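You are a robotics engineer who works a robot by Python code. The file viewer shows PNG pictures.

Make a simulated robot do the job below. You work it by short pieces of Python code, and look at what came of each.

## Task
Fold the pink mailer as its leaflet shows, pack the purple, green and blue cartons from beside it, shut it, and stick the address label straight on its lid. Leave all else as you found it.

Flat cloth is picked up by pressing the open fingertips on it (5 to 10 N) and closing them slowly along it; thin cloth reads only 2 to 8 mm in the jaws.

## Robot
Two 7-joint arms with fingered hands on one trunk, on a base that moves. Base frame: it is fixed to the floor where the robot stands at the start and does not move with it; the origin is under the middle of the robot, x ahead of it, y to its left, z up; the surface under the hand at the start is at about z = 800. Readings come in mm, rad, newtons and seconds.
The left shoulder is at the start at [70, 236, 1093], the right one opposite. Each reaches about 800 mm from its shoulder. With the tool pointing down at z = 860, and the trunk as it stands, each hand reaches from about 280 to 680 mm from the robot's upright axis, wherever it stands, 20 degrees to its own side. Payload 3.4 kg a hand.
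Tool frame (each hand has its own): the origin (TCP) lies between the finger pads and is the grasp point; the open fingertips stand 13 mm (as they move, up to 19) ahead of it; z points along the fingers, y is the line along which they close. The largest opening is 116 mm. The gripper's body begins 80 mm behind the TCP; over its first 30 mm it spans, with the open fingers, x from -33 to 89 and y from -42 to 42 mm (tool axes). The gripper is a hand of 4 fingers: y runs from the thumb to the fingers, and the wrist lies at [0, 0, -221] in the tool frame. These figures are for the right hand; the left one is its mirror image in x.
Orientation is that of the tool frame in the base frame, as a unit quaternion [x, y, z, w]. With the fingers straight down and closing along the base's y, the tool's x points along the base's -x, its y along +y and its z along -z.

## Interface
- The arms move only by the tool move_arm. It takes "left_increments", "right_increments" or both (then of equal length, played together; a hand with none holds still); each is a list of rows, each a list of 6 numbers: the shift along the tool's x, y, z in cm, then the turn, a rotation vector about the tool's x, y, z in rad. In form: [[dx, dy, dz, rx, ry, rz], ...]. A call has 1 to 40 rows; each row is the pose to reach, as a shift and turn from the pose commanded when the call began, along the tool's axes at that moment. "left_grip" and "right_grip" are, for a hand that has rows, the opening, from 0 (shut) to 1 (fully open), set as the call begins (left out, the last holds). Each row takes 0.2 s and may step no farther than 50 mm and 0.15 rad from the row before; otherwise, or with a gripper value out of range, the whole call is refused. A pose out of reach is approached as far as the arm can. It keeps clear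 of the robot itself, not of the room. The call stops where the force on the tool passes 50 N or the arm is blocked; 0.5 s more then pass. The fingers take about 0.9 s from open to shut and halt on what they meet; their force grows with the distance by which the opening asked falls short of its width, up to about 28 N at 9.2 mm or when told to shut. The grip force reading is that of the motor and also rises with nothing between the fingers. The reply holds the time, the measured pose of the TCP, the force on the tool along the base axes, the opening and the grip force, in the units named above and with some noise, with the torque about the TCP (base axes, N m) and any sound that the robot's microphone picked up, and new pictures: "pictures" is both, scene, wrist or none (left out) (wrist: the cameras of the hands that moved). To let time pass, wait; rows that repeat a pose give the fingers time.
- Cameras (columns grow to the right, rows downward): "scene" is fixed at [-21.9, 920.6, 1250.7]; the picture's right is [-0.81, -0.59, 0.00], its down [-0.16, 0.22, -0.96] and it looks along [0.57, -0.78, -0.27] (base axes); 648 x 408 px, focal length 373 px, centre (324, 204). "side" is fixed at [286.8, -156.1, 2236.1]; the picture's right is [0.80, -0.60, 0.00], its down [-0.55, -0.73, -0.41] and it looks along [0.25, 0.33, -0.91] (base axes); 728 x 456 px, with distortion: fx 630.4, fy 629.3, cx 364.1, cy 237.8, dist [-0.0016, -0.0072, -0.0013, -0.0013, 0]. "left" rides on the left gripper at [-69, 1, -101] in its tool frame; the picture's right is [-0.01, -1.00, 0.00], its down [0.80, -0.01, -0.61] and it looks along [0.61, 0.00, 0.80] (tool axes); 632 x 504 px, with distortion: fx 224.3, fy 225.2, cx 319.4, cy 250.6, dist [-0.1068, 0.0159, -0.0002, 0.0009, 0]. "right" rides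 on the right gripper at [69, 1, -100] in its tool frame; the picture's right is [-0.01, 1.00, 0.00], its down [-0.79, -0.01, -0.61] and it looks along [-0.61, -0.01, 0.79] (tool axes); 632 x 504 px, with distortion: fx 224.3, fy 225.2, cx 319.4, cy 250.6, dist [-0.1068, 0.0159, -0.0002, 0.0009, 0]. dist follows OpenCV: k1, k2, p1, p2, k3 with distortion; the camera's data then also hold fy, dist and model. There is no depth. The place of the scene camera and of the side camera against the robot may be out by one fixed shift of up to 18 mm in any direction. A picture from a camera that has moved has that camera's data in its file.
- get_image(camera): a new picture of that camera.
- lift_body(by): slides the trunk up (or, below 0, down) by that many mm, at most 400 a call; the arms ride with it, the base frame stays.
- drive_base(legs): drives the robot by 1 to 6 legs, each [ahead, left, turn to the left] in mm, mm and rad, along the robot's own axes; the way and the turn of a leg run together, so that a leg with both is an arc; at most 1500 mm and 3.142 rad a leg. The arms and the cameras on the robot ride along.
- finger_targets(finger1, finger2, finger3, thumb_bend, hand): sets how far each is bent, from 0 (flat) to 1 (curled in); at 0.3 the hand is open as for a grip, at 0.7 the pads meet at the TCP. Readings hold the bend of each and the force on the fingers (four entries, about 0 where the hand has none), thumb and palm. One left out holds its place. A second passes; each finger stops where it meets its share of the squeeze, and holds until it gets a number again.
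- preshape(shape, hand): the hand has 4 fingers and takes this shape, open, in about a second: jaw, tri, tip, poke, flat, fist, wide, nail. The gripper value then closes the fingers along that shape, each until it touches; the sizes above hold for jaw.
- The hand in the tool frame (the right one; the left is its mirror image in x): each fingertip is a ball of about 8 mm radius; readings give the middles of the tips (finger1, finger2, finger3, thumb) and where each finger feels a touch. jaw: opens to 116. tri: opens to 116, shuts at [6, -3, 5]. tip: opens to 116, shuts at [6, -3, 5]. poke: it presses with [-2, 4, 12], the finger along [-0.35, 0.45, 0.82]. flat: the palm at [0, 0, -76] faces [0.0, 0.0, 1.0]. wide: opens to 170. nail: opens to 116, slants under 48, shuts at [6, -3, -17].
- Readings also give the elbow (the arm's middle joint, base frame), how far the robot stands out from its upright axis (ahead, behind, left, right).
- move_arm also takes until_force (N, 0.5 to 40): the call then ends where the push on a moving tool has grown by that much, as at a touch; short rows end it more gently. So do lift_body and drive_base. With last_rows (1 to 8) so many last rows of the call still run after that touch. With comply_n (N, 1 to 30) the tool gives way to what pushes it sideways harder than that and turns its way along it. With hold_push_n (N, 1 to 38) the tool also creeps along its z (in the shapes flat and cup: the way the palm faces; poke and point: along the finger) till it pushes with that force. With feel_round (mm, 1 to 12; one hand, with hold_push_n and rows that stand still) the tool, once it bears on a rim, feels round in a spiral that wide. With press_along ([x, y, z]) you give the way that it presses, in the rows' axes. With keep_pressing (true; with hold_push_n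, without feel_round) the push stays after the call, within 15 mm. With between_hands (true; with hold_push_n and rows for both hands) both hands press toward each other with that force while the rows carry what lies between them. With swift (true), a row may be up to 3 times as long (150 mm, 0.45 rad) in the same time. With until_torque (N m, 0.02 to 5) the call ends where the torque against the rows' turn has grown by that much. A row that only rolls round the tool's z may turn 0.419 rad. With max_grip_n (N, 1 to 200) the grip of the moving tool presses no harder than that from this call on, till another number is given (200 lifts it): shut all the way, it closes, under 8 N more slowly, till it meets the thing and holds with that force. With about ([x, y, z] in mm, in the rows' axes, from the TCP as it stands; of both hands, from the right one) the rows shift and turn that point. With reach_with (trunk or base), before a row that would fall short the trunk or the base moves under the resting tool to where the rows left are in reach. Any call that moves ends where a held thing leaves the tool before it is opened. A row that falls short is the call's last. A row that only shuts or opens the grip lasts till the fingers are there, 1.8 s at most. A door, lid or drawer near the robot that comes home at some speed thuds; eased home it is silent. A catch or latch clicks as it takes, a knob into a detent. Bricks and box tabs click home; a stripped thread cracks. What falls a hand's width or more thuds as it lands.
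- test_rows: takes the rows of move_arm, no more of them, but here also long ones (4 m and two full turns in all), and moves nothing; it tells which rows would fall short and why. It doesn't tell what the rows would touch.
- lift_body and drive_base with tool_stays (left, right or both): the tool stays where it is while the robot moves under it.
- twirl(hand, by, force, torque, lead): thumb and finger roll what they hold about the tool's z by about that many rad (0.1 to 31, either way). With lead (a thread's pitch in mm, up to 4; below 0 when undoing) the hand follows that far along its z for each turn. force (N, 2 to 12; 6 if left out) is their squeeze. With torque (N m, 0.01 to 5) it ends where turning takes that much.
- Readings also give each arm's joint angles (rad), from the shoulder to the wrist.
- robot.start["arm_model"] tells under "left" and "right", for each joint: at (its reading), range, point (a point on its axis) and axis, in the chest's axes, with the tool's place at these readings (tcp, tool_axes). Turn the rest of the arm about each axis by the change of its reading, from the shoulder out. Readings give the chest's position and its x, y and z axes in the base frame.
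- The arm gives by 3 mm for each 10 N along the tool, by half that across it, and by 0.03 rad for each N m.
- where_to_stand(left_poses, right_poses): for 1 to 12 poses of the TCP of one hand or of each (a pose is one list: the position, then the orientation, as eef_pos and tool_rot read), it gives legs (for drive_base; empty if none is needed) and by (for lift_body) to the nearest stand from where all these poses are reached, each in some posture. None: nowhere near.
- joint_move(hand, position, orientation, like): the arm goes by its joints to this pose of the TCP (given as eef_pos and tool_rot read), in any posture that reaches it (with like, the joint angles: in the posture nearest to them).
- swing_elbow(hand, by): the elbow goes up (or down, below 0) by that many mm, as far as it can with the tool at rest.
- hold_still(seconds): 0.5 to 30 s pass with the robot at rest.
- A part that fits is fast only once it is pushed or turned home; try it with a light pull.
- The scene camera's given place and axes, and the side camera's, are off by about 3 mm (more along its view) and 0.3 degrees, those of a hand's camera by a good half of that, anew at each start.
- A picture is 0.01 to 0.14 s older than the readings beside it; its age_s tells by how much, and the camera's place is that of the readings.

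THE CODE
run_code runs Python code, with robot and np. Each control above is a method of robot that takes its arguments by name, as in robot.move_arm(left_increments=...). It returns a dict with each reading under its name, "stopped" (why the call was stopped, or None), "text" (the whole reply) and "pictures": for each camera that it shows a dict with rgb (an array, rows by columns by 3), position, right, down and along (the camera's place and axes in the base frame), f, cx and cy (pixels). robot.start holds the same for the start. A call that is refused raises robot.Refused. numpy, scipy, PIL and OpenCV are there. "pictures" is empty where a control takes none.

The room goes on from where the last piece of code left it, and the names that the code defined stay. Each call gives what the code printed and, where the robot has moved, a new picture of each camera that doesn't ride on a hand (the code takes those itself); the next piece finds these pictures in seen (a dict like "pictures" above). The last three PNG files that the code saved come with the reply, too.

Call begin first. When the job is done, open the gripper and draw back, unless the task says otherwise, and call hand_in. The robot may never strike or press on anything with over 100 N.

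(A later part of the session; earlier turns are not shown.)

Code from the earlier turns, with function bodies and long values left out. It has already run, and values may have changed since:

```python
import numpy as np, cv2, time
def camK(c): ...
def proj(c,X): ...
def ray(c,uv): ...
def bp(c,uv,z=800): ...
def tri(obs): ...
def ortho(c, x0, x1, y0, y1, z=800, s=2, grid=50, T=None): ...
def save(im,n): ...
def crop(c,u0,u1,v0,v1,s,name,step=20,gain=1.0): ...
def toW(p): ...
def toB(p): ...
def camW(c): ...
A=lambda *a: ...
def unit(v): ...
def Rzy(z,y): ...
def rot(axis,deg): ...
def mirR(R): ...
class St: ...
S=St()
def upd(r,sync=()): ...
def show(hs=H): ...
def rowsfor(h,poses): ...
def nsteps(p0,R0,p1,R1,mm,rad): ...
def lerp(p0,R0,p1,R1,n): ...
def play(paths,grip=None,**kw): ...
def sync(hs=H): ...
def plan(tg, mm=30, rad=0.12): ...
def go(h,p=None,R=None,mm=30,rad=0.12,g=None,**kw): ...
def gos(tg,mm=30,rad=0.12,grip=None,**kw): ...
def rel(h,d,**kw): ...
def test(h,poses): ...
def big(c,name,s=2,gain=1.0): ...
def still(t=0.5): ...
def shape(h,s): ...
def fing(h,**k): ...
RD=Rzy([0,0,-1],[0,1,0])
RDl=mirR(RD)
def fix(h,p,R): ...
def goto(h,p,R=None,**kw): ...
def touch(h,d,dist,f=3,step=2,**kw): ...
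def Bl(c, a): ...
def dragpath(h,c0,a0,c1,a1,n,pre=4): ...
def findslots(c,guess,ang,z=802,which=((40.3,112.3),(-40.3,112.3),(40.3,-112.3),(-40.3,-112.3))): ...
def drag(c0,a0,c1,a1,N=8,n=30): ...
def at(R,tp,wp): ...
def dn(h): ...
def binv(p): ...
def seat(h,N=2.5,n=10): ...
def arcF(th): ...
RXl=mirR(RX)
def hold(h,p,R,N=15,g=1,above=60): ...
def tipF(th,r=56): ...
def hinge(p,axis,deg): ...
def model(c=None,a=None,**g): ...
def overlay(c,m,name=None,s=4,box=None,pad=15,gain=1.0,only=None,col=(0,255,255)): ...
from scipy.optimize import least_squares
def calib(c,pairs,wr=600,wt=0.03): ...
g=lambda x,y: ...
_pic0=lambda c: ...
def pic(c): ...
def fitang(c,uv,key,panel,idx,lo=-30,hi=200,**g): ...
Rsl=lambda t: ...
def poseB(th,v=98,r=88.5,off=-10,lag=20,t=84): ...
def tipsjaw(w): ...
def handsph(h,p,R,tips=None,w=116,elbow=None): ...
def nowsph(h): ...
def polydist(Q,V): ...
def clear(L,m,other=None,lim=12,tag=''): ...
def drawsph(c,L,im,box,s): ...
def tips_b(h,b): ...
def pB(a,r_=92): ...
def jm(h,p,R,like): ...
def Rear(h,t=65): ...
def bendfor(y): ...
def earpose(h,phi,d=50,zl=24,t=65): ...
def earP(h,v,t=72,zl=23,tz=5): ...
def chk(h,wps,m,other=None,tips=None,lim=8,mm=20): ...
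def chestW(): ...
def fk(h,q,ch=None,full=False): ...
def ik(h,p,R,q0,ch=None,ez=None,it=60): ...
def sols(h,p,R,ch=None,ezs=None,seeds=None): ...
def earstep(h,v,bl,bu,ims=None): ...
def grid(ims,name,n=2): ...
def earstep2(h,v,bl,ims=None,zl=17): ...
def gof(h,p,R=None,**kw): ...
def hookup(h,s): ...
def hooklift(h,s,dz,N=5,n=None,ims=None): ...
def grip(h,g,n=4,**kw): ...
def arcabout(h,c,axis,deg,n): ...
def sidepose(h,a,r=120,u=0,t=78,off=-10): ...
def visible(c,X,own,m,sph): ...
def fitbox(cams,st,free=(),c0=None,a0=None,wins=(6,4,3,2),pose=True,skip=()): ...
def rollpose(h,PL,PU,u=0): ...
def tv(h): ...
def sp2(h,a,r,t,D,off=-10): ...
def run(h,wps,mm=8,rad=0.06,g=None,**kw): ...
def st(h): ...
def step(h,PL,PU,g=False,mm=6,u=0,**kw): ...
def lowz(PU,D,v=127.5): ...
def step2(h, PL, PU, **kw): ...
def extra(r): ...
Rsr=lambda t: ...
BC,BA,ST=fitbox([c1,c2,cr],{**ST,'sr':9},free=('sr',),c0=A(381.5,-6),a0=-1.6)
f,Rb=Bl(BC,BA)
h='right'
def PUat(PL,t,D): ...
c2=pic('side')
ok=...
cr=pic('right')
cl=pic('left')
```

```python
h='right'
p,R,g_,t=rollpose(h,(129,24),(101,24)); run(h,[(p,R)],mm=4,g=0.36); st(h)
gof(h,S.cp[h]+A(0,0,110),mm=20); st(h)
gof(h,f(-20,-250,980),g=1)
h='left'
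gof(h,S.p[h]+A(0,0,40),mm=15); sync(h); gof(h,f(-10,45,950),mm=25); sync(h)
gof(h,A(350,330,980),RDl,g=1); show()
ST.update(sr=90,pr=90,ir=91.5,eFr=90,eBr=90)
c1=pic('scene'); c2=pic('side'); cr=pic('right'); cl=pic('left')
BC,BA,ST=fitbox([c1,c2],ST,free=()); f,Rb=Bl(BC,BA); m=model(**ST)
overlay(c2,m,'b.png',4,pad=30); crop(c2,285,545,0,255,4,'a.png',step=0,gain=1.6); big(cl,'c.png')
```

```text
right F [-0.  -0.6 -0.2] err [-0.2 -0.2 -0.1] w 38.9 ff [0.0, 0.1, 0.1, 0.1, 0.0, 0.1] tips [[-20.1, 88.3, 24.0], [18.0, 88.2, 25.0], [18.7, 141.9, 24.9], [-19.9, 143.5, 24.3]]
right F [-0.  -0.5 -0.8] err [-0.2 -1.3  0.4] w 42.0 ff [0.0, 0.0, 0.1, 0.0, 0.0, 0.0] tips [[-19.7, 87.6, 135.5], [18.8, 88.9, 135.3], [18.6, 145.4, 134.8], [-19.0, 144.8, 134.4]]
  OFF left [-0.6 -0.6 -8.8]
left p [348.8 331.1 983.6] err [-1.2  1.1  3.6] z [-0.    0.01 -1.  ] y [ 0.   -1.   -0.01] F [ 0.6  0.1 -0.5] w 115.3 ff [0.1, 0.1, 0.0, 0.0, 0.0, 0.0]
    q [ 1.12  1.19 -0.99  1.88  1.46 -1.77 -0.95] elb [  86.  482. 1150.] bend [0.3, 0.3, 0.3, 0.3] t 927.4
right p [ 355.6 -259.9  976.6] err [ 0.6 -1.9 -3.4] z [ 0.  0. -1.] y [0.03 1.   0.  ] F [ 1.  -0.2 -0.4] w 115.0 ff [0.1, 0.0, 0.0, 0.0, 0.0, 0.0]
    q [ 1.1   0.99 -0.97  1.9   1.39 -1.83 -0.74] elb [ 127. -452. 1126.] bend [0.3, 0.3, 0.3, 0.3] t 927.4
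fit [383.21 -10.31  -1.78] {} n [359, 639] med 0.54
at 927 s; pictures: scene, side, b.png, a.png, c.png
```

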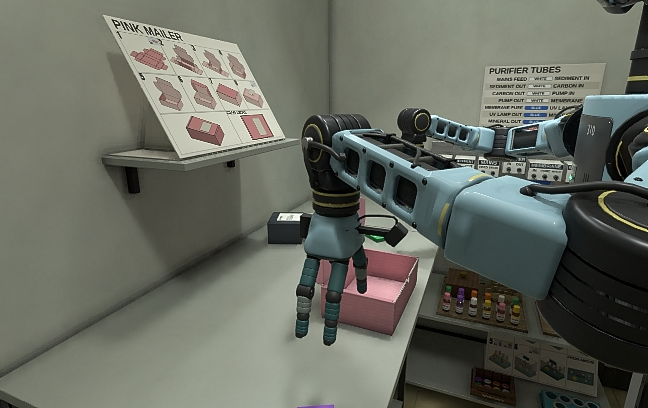

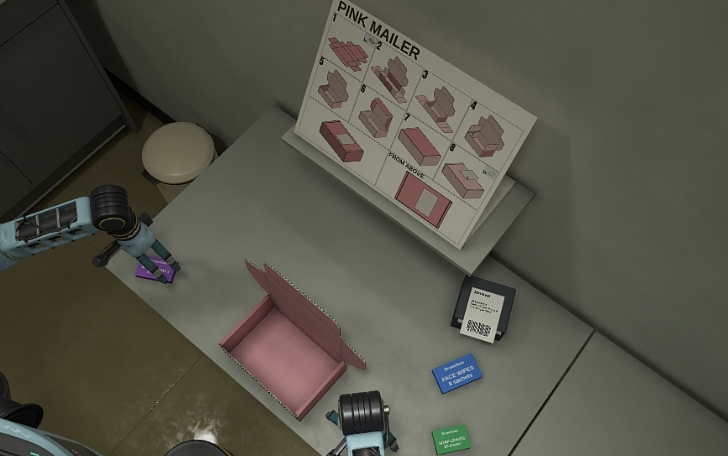

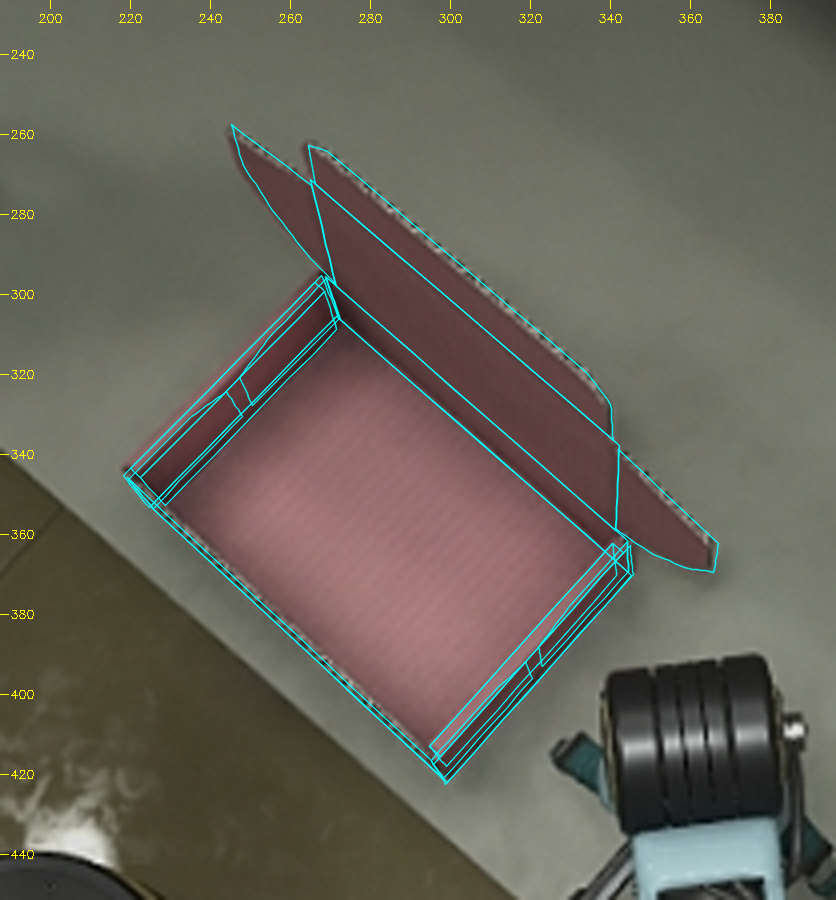

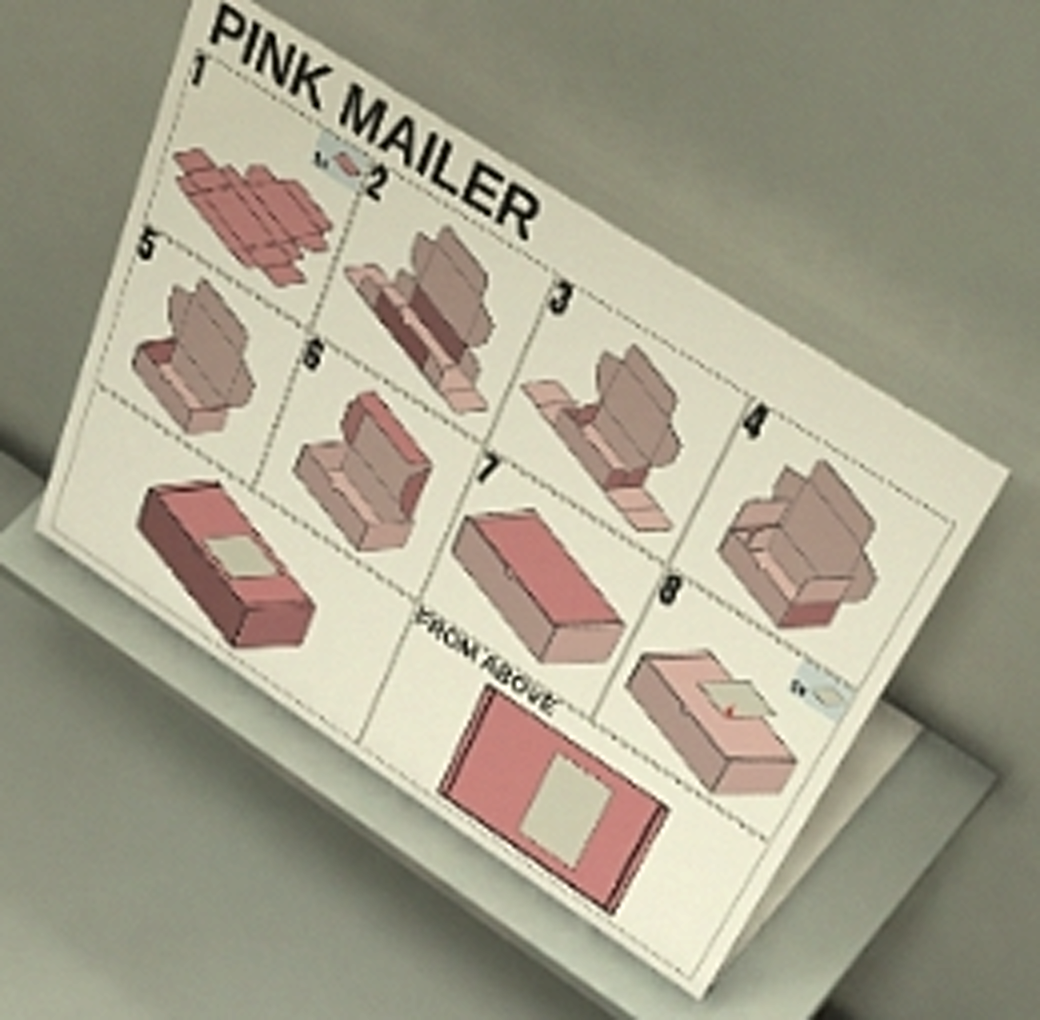

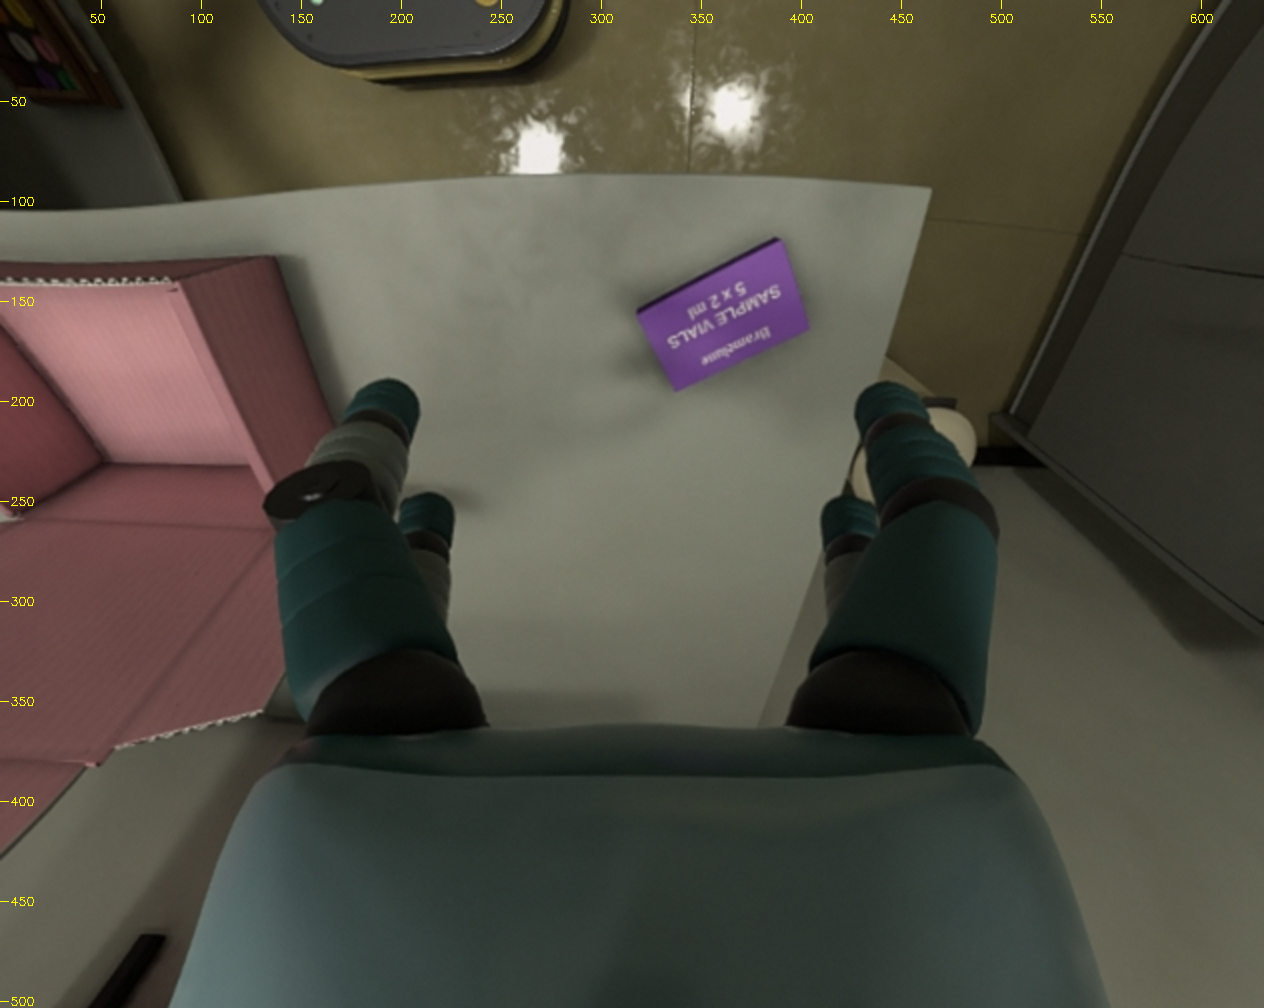

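```python
V={'purple':[cl],'green':[],'blue':[]}
gos({'left':[(A(400,400,930),RDl)],'right':[(A(470,-380,950),RD)]})
V['purple'].append(pic('left')); c=pic('right'); V['green'].append(c); V['blue'].append(c); big(c,'a.png')
gos({'left':[(A(330,400,900),RDl)],'right':[(A(500,-300,930),RD)]})
V['purple'].append(pic('left')); c=pic('right'); V['green'].append(c); V['blue'].append(c); big(c,'b.png'); big(V['purple'][-1],'c.png')
show()
```

```text
left p [329.6 401.4 901.9] err [-0.4  1.4  1.9] z [-0.    0.01 -1.  ] y [ 0.   -1.   -0.01] F [0.4 0.1 0.5] w 115.3 ff [0.0, 0.0, 0.0, 0.0, 0.0, 0.0]
    q [ 0.96  1.38 -1.1   1.83  1.42 -1.48 -1.14] elb [  43.  500. 1157.] bend [0.3, 0.3, 0.3, 0.3] t 931.5
right p [ 503.2 -300.   932.7] err [ 3.2 -0.   2.7] z [ 0.  0. -1.] y [-0.  1.  0.] F [ 0.2 -0.  -0.7] w 115.0 ff [0.0, 0.1, 0.0, 0.1, 0.1, 0.1]
    q [ 1.25  0.6  -1.06  1.    1.17 -1.69 -1.26] elb [ 200. -368. 1129.] bend [0.3, 0.3, 0.3, 0.3] t 931.5
at 932 s; pictures: scene, side, a.png, b.png, c.png
```

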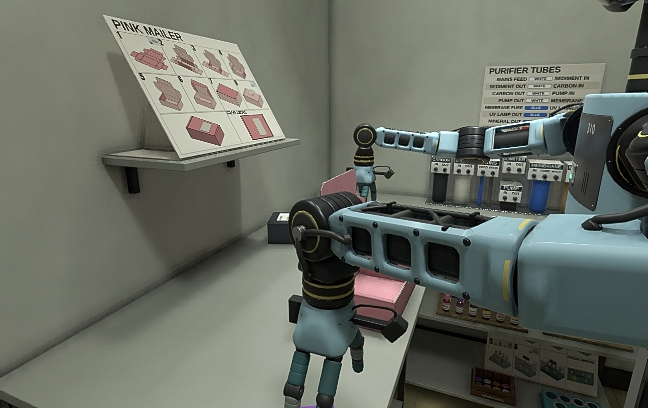

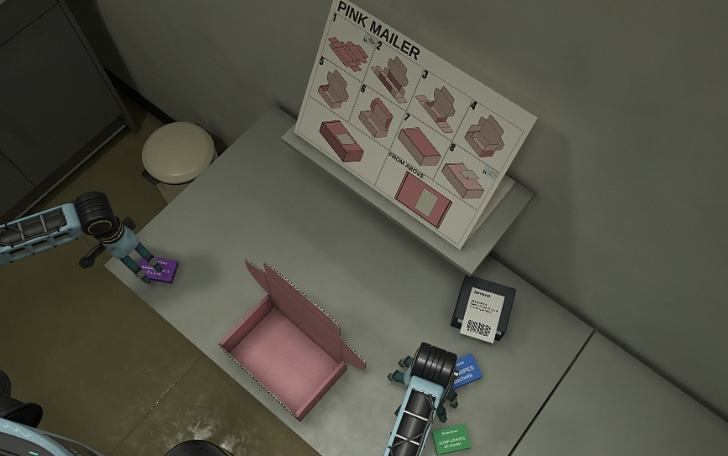

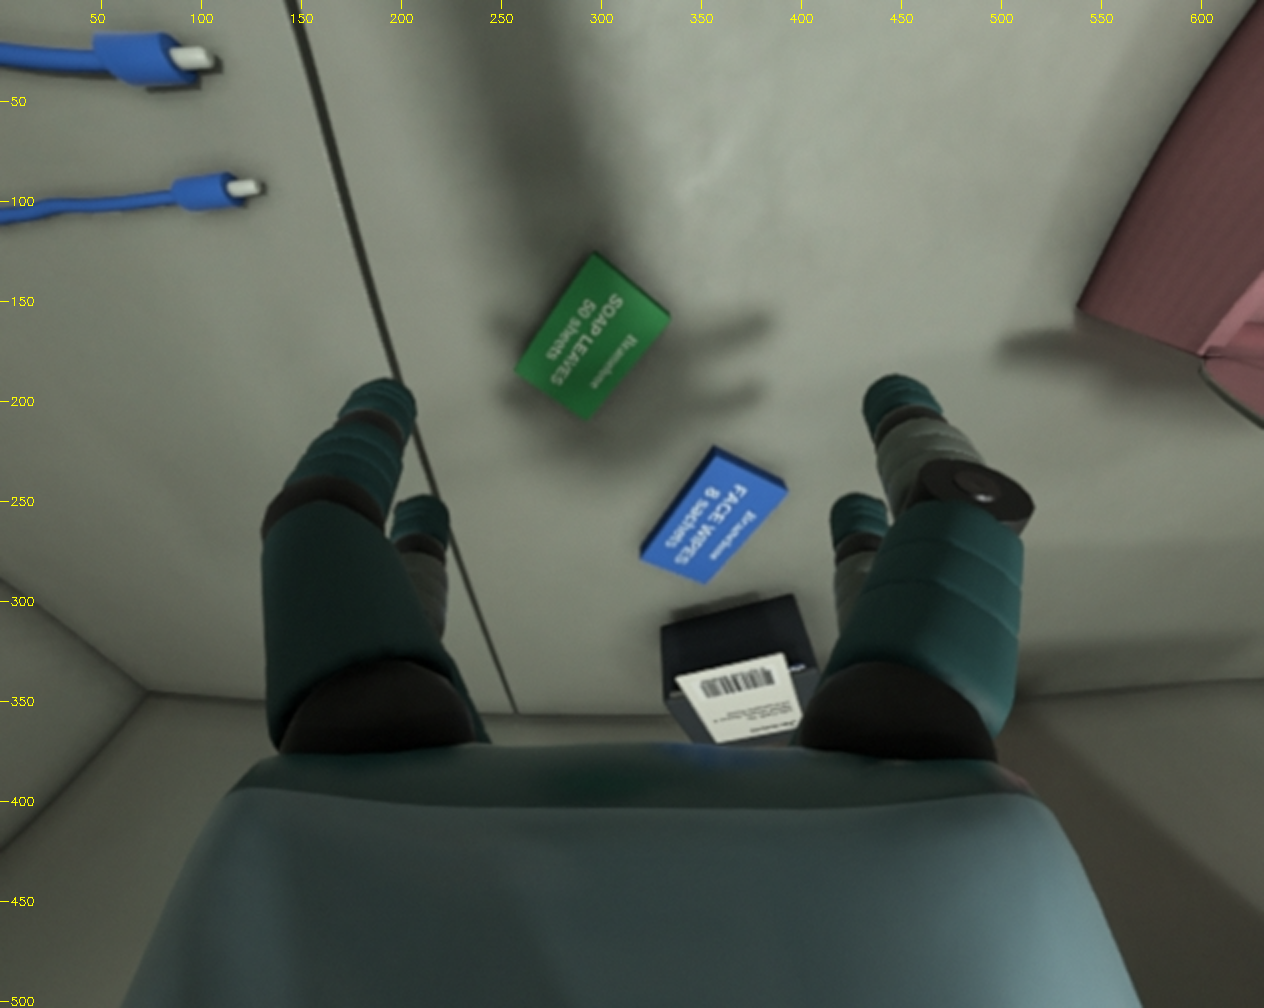

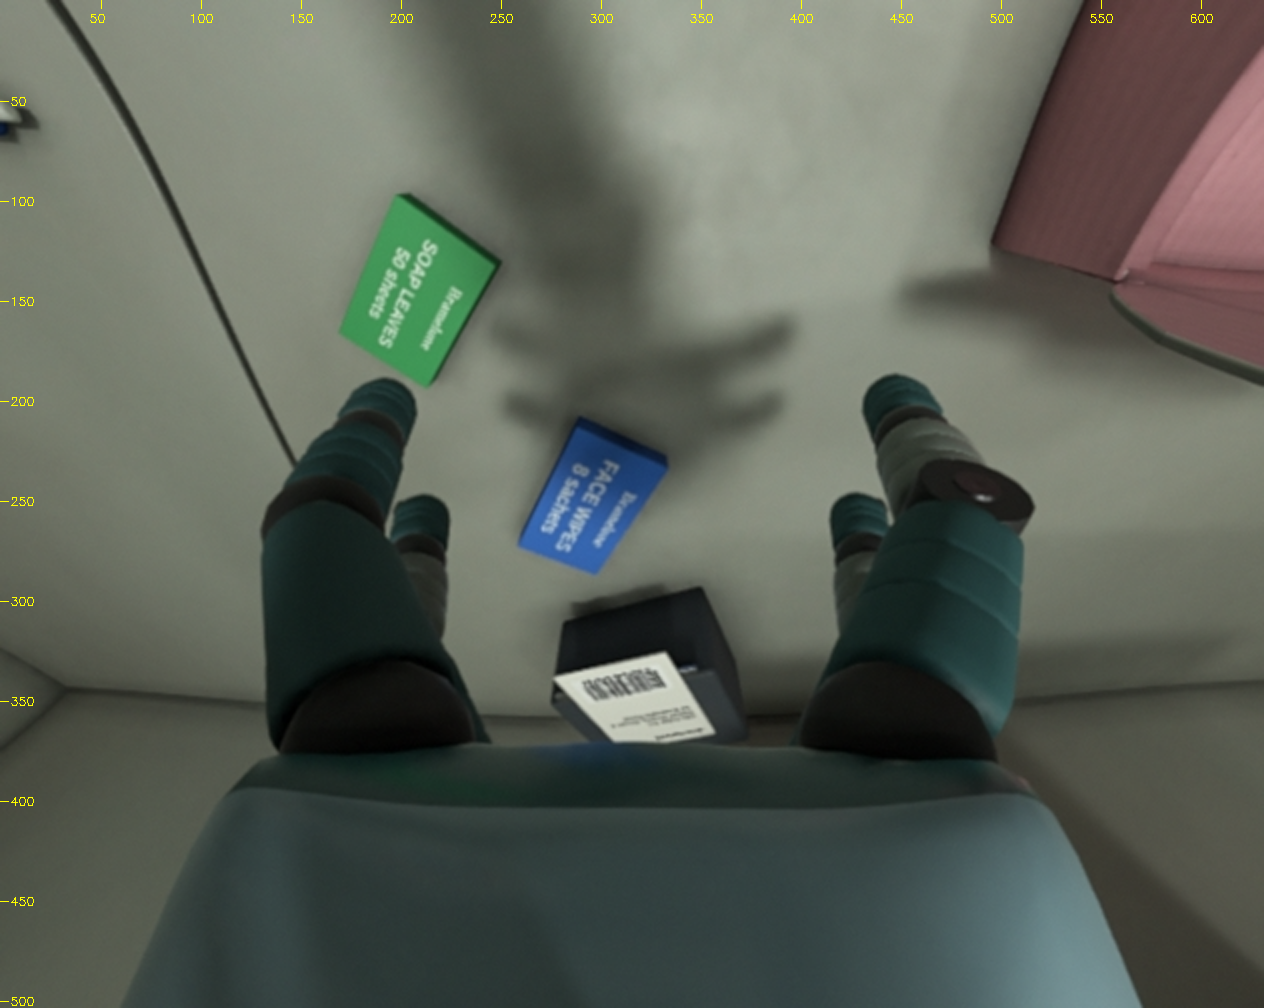

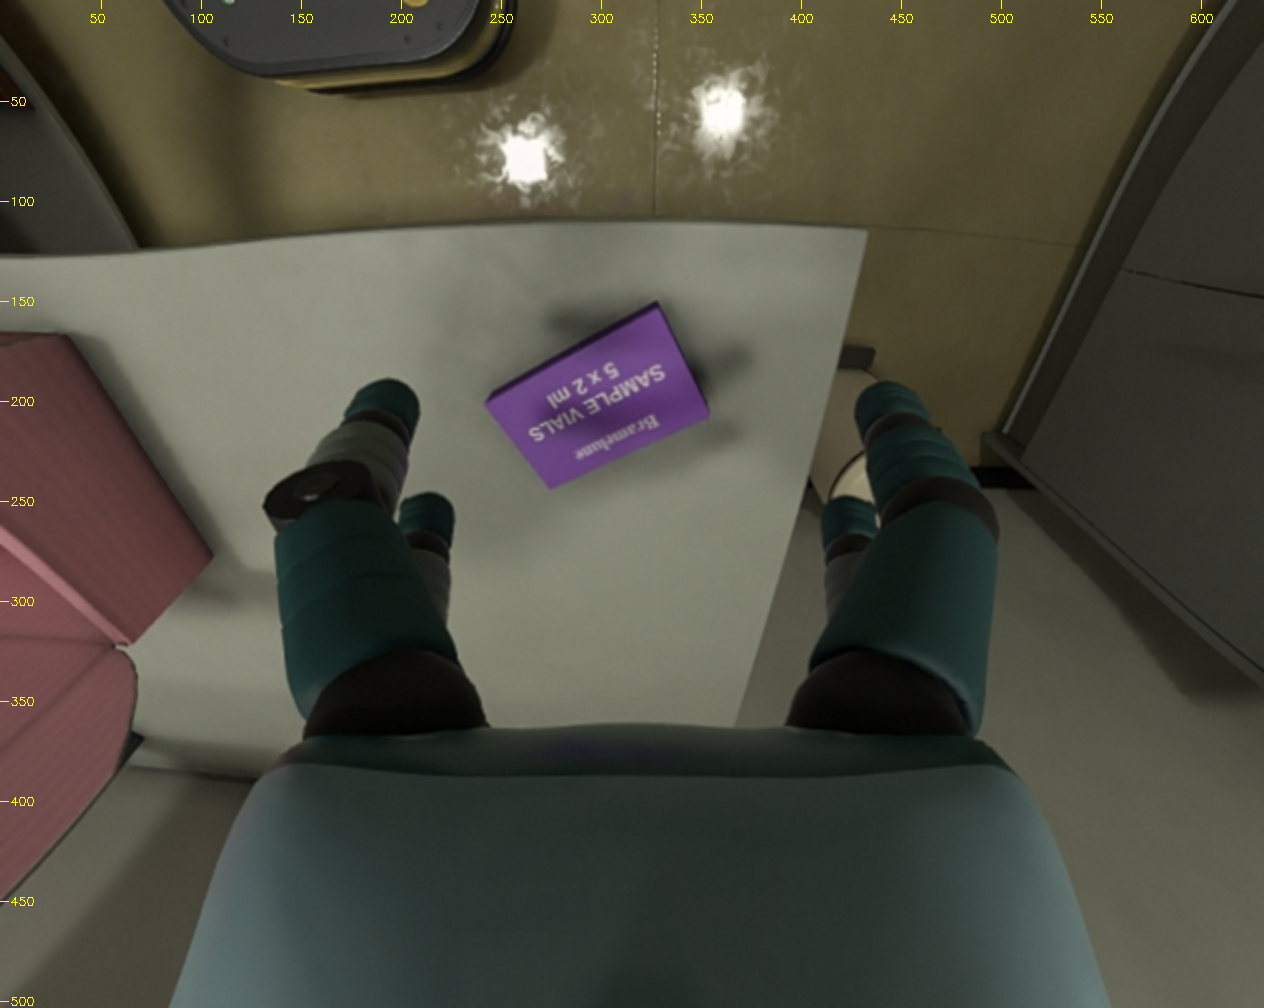

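```python
def cmask(c,col,seed):
    im=c['rgb'].astype(float); R_,G_,B_=im[...,0],im[...,1],im[...,2]; s=R_+G_+B_+20
    sc={'purple':(B_-G_)/s,'green':(G_-R_)/s,'blue':(B_-R_)/s}[col]
    mk=(sc>{'purple':0.06,'green':0.1,'blue':0.1}[col]).astype(np.uint8)
    mk=cv2.morphologyEx(mk,cv2.MORPH_CLOSE,np.ones((3,3),np.uint8))
    n,lab,stt,cen=cv2.connectedComponentsWithStats(mk); uv=proj(c,np.array([seed]))[0]
    k=min((i for i in range(1,n) if stt[i,4]>80),key=lambda i:np.linalg.norm(cen[i]-uv))
    pts=np.argwhere(lab==k)[:,::-1].astype(np.float32); return cv2.convexHull(pts)[:,0]
def cub(x,z0=800):
    cx,cy,th,L,W,Hh=x; Rz=rot([0,0,1],th)
    return np.array([A(cx,cy,z0)+Rz@A(a*L/2,b*W/2,z) for z in (0,Hh) for a,b in((-1,-1),(1,-1),(1,1),(-1,1))])
ED=[(0,1),(1,2),(2,3),(3,0),(4,5),(5,6),(6,7),(7,4),(0,4),(1,5),(2,6),(3,7)]
dirs=np.array([[np.cos(a),np.sin(a)] for a in np.linspace(0,2*np.pi,72,endpoint=False)])
def fitcub(cams,col,x0,z0=800):
    hs=[cmask(c,col,A(x0[0],x0[1],z0+15)) for c in cams]
    def res(x):
        P=cub(x,z0); P=np.vstack([np.linspace(P[a],P[b],5) for a,b in ED]); o=[]
        for c,hl in zip(cams,hs): o.append((proj(c,P)@dirs.T).max(0)-(hl@dirs.T).max(0)-0.5)
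        return np.concatenate(o)
    s=least_squares(res,x0,loss='soft_l1'); print(col,s.x.round(1),np.abs(s.fun).mean().round(2)); return s.x
CT={}
CT['purple']=fitcub(V['purple'],'purple',[350,380,115,88,58,18])
CT['green']=fitcub(V['green']+[cr],'green',[481,-408,-35,76,56,20])
CT['blue']=fitcub(V['blue']+[cr],'blue',[613,-331,-25,100,62,20])
ims=[]
for k in CT:
    P=cub(CT[k]); c=V[k][-1]; im=overlay(c,{'a':P[:4],'b':P[4:]},None,3,pad=25); ims.append(cv2.resize(im,(420,420)))
save(np.hstack(ims),'a.png')
```

```text
purple [353.3 383.  118.1  90.1  54.5  11.9] 0.4
green [ 480.5 -407.5  -39.4   72.7   49.1   16.7] 1.18
blue [ 606.9 -332.7  -29.1   98.    56.9   16.1] 0.39
at 932 s; pictures: a.png
```

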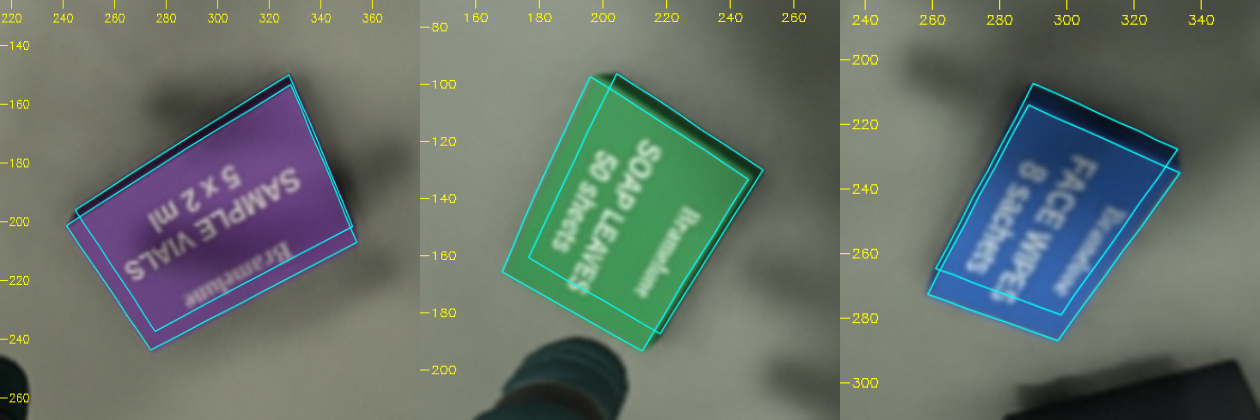

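```python
def Rz(a): return rot([0,0,1],a)
def pickpose(h,k,base,ang):
    x=CT[k]; return A(x[0],x[1],815),Rz(ang)@base
def godown(h,p,R,g,z0=850,z1=820):
    goto(h,A(p[0],p[1],z0),R,g=g); goto(h,A(p[0],p[1],z1),R,mm=10); 
    if np.linalg.norm(S.p[h]-A(p[0],p[1],z1))>1.2: fix(h,A(p[0],p[1],z1),R)
h='left'
p,R=pickpose(h,'purple',RDl,28.1); print(R[:,1])
goto(h,A(p[0],p[1],870),R,g=1); c=pic('left'); x=fitcub([c]+V['purple'][1:],'purple',CT['purple']); 
godown(h,p,R,1,z0=845,z1=822); show(h)
c=pic('left'); P=cub(CT['purple']); overlay(c,{'a':P[:4],'b':P[4:]},'a.png',3,pad=60)
```

```text
[ 0.47 -0.88  0.  ]
purple [353.4 382.9 118.1  90.3  54.7  12.1] 0.47
left p [353.4 383.8 823.3] err [0.  0.9 1.3] z [-0.01  0.   -1.  ] y [ 0.47 -0.88 -0.01] F [ 0.4 -0.5  0.1] w 115.3 ff [0.1, 0.1, 0.0, 0.0, 0.0, 0.0]
    q [ 0.86  1.19 -1.14  1.65  1.3  -1.36 -0.65] elb [  73.  481. 1114.] bend [0.3, 0.3, 0.3, 0.3] t 937.2
at 937 s; pictures: scene, side, a.png
```

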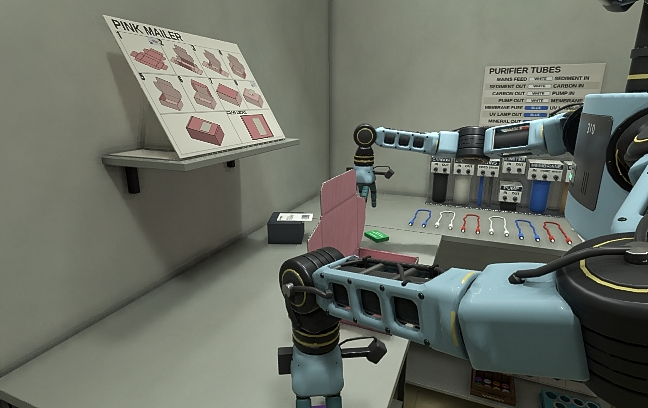

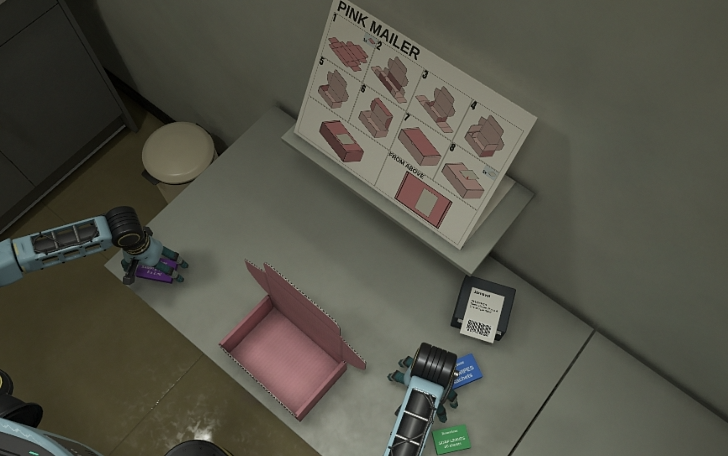

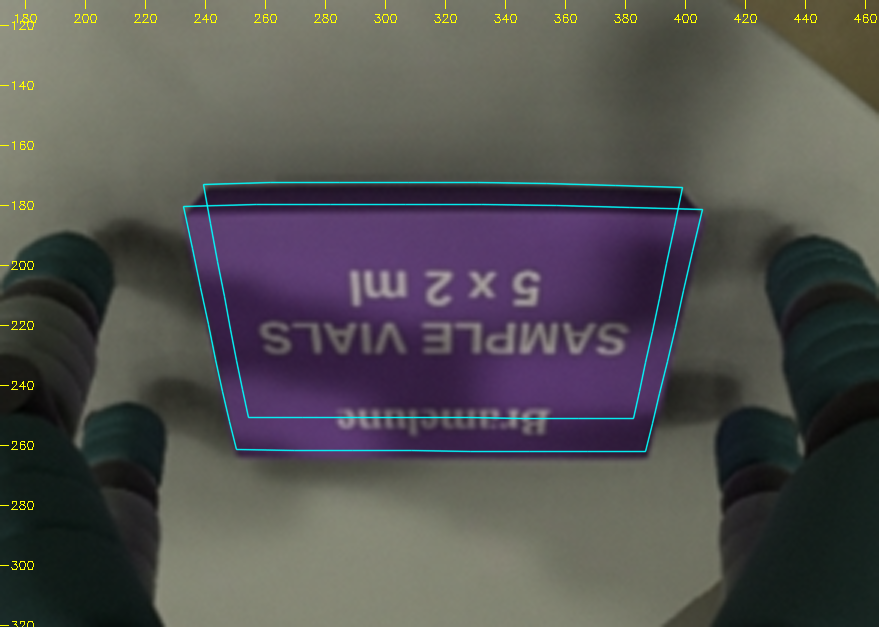

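```python
def pick(h,N=10):
    touch(h,A(0,0,-1),14,f=2,step=1.5); z=S.p[h][2]; print('table at',z, S.F[h].round(1))
    sync(h); go(h,A(S.p[h][0],S.p[h][1],max(z+1.2,814.3)),mm=3); 
    grip(h,0,7,max_grip_n=N); print('w',S.r[h+'_grip_width'],S.r[h+'_finger forces'],S.r[h+'_touch'],S.p[h].round(1))
    zz=S.p[h][2]
    rel(h,A(0,0,25),mm=6); r=still(0.6); print('w',S.r[h+'_grip_width'],S.r[h+'_finger forces'],'F',S.F[h].round(2)); return zz
zp=pick('left')
c=pic('left'); big(c,'a.png')
```

```text
STOPPED: stopped in row 10 (left hand): the force on the tool changed by as much as was asked; the commanded pose now lies on the row's line, as far along as the tool got
table at 812.2 [-0.3 -0.   1.3]
w 83.6 [9.0, 8.2, 7.8, 0.0, 9.5, 0.0] [[-19.0, 45.2, 4.9], [18.9, 45.5, 4.8], [18.6, -44.1, 4.7], [-18.3, -43.5, 4.1]] [352.4 383.7 813.1]
w 83.6 [9.1, 8.2, 7.8, 0.1, 9.5, 0.0] F [-0.17  0.14 -0.5 ]
at 945 s; pictures: scene, side, a.png
```

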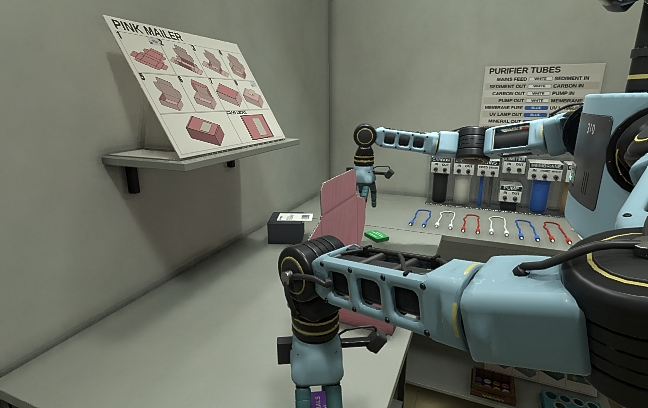

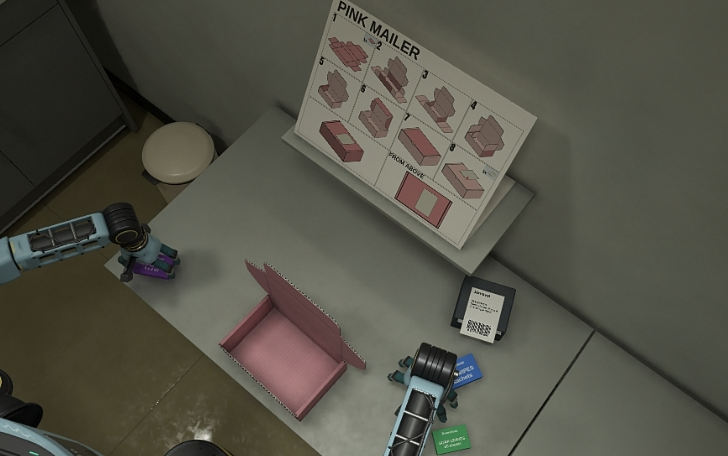

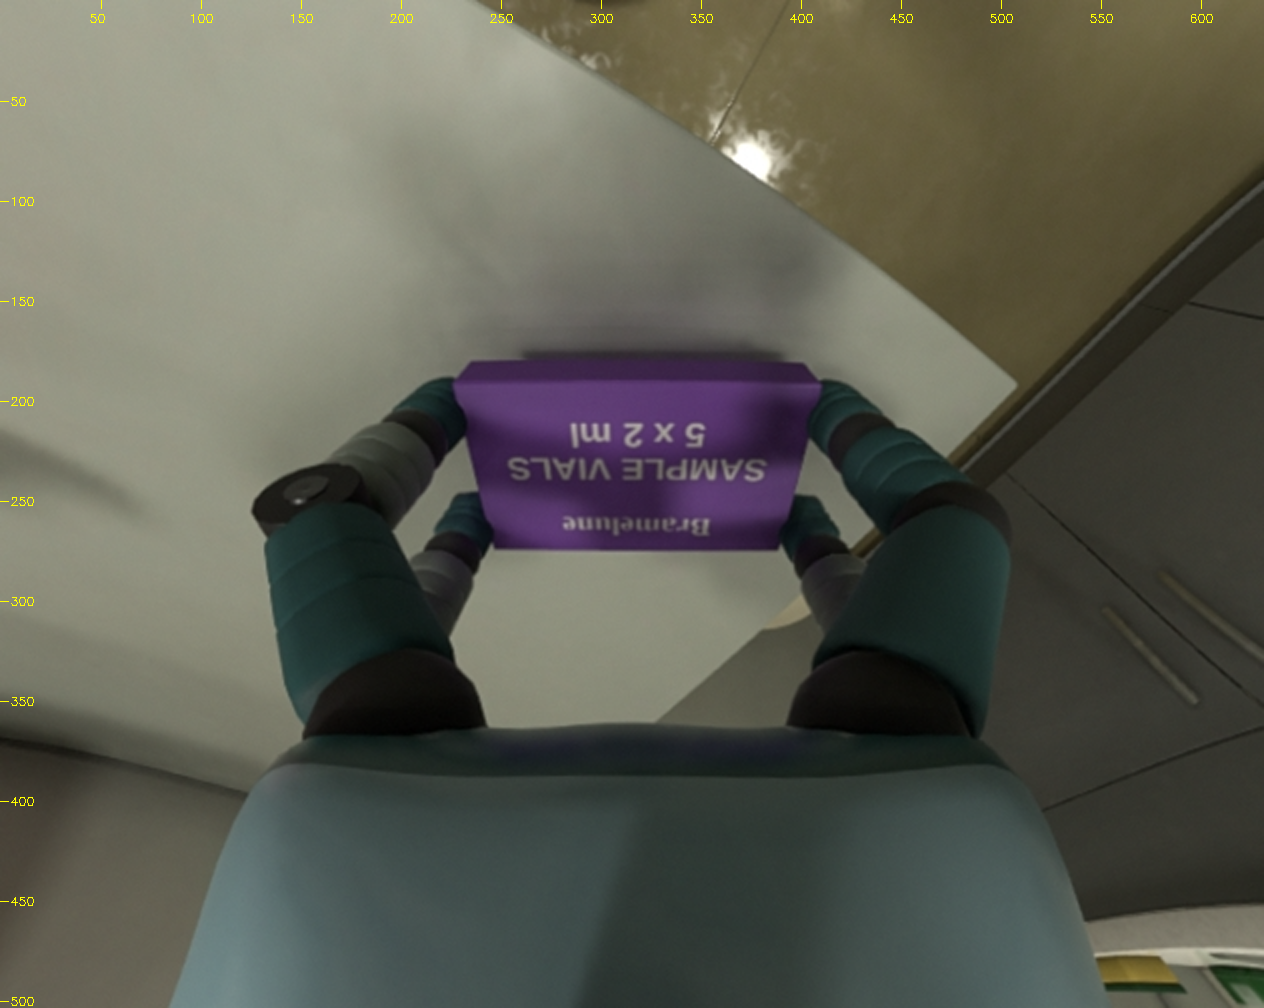

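```python
Rp=Rb@RXl; print(Rp.round(2), (Rz(-92)@RDl).round(2))
wps=[(A(353,383,935),S.cR[h]),(A(340,230,935),Rz(-40)@RDl),(f(-25,60,935),Rp),(f(0,58,915),Rp)]
test(h,wps+[(f(0,58,818),Rp)])
chk(h,wps+[(f(0,58,817),Rp)],m,nowsph('right'),lim=12)
gos({h:wps},mm=25); fix(h,f(0,58,915),Rp); show(h)
c=pic('left'); c1=pic('scene'); c2=pic('side')
bc,ba,_=fitbox([c],ST); overlay(c,m,'a.png',2,box=(0,632,0,504))
```

```text
[[-0.03 -1.    0.  ]
 [-1.    0.03  0.  ]
 [ 0.    0.   -1.  ]] [[-0.03 -1.    0.  ]
 [-1.    0.03  0.  ]
 [ 0.    0.   -1.  ]]
every row is in reach
left fingertips at the last pose, as now bent (base frame): [[277.0, 283.0, 811.0], [284.0, 246.0, 811.0], [382.0, 266.0, 812.0], [375.0, 303.0, 813.0]]
chk n=32: tip1/base:2@31 tip2/base:2@31 tip0/base:2@31 tip3/base:3@31 tip1/table:4@31 tip2/table:4@31 tip0/table:4@31 tip3/table:5@31 mid0/F:7@31 prox0/F:7@31
left p [384.5  48.4 915. ] err [-0.5  0.7  0. ] z [-0.   -0.01 -1.  ] y [-1.    0.03  0.  ] F [-0.5 -0.3  0. ] w 83.7 ff [9.3, 8.2, 7.7, 0.0, 9.6, 0.1]
    q [ 1.22  0.36 -1.29  1.54  1.24 -1.7  -2.06] elb [ 221.  308. 1108.] bend [0.41, 0.41, 0.41, 0.42] t 951.6
fit [382.8   -8.55  -1.66] {} n [304] med 0.67
at 952 s; pictures: scene, side, a.png
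```

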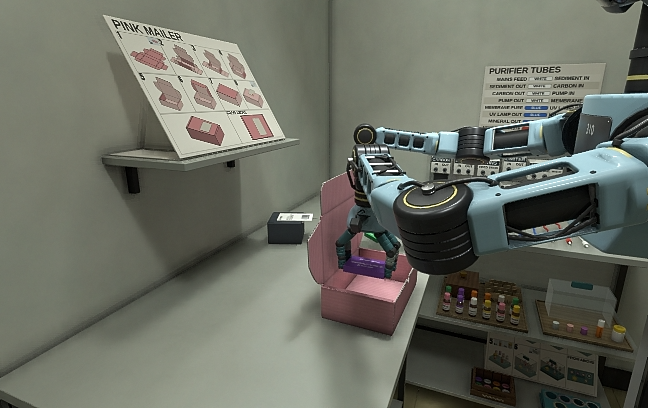

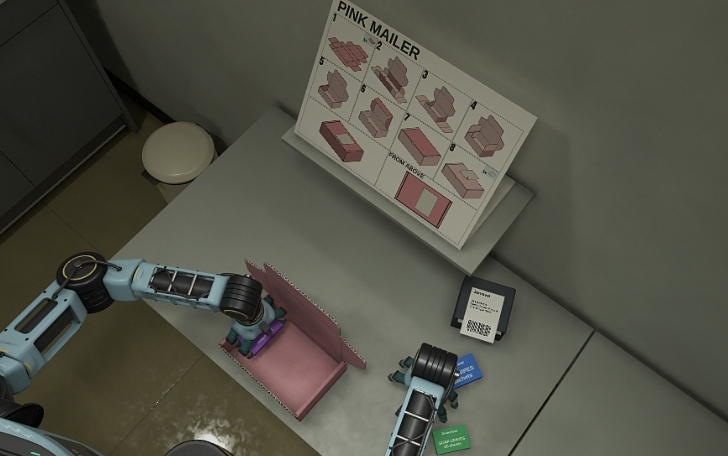

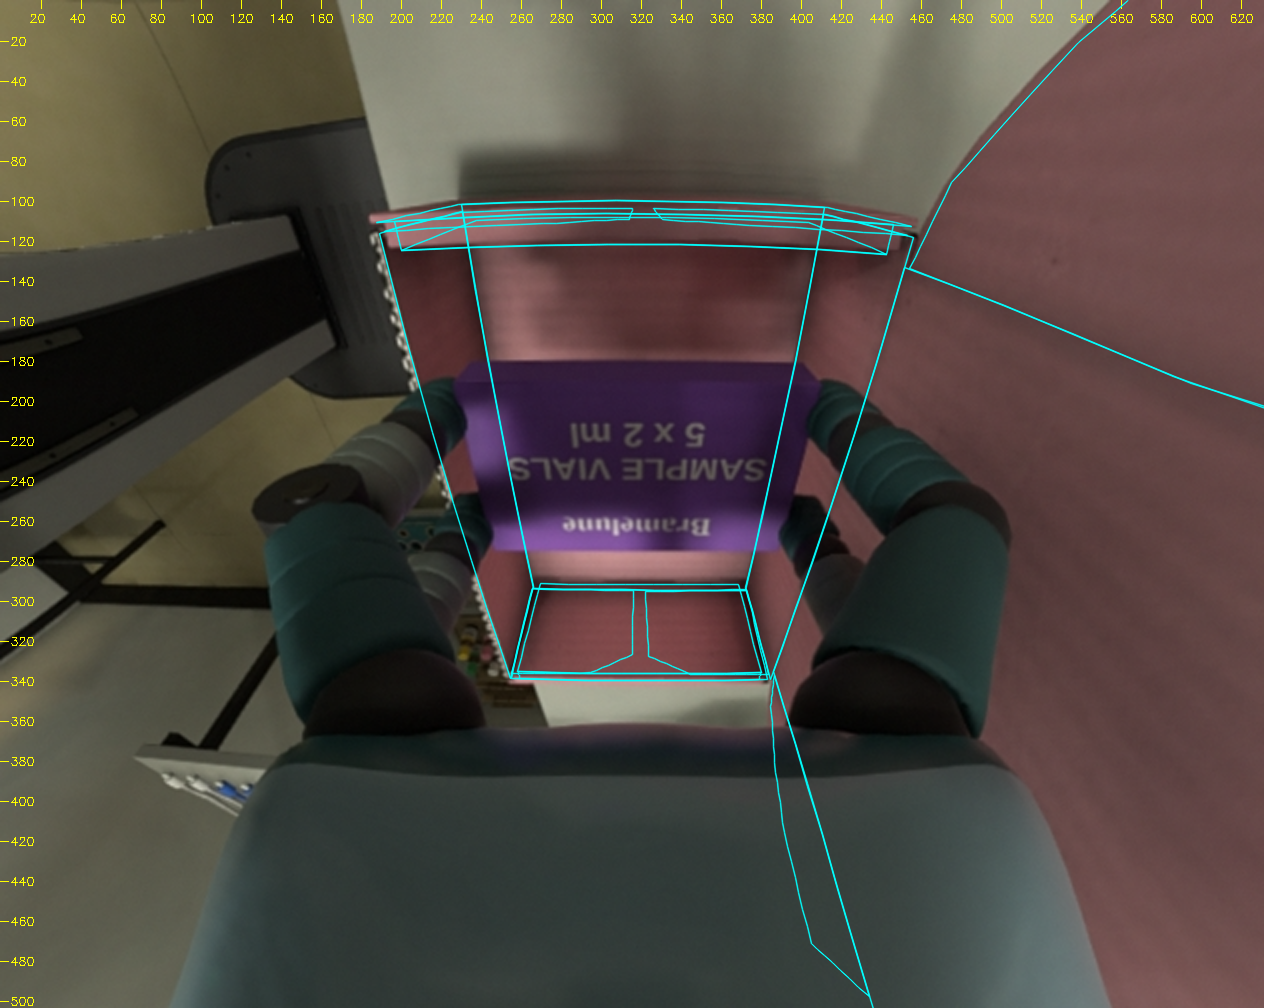

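```python
BC=A(382.9,-9.2); BA=-1.7; f,Rb=Bl(BC,BA); m=model(**ST)
def place(h,v,R,w,u=0):
    go(h,f(u,v,880),R,mm=12); fix(h,f(u,v,880),R)
    r=go(h,f(u,v,822),R,mm=8,until_force=3); print(binv(S.p[h]).round(1),S.F[h].round(1))
    if r.get('stopped'): return False
    touch(h,A(0,0,-1),12,f=2,step=1.5); print('down at',binv(S.p[h]).round(1),S.F[h].round(1))
    grip(h,min(1,(w+8)/116),3); print(S.r[h+'_grip_width'],S.r[h+'_finger forces'])
    sync(h); gof(h,S.p[h]+A(0,0,12),mm=4); gof(h,f(u,v,930),mm=15); return True
place('left',58,Rb@RXl,90)
c=pic('left'); overlay(c,m,'a.png',2,box=(0,632,0,504),only=('F','B','pl','pr'))
```

```text
[ -0.7  59.4 823.2] [-0.1 -0.6  0.7]
  STOPPED: stopped in row 6 (left hand): the force on the tool changed by as much as was asked; the commanded pose now lies on the row's line, as far along as the tool got
down at [ -1.3  58.1 817.1] [-0.6 -0.7  0. ]
99.0 [0.0, 0.1, 0.0, 0.0, 0.1, 0.0]
at 962 s; pictures: scene, side, a.png
```

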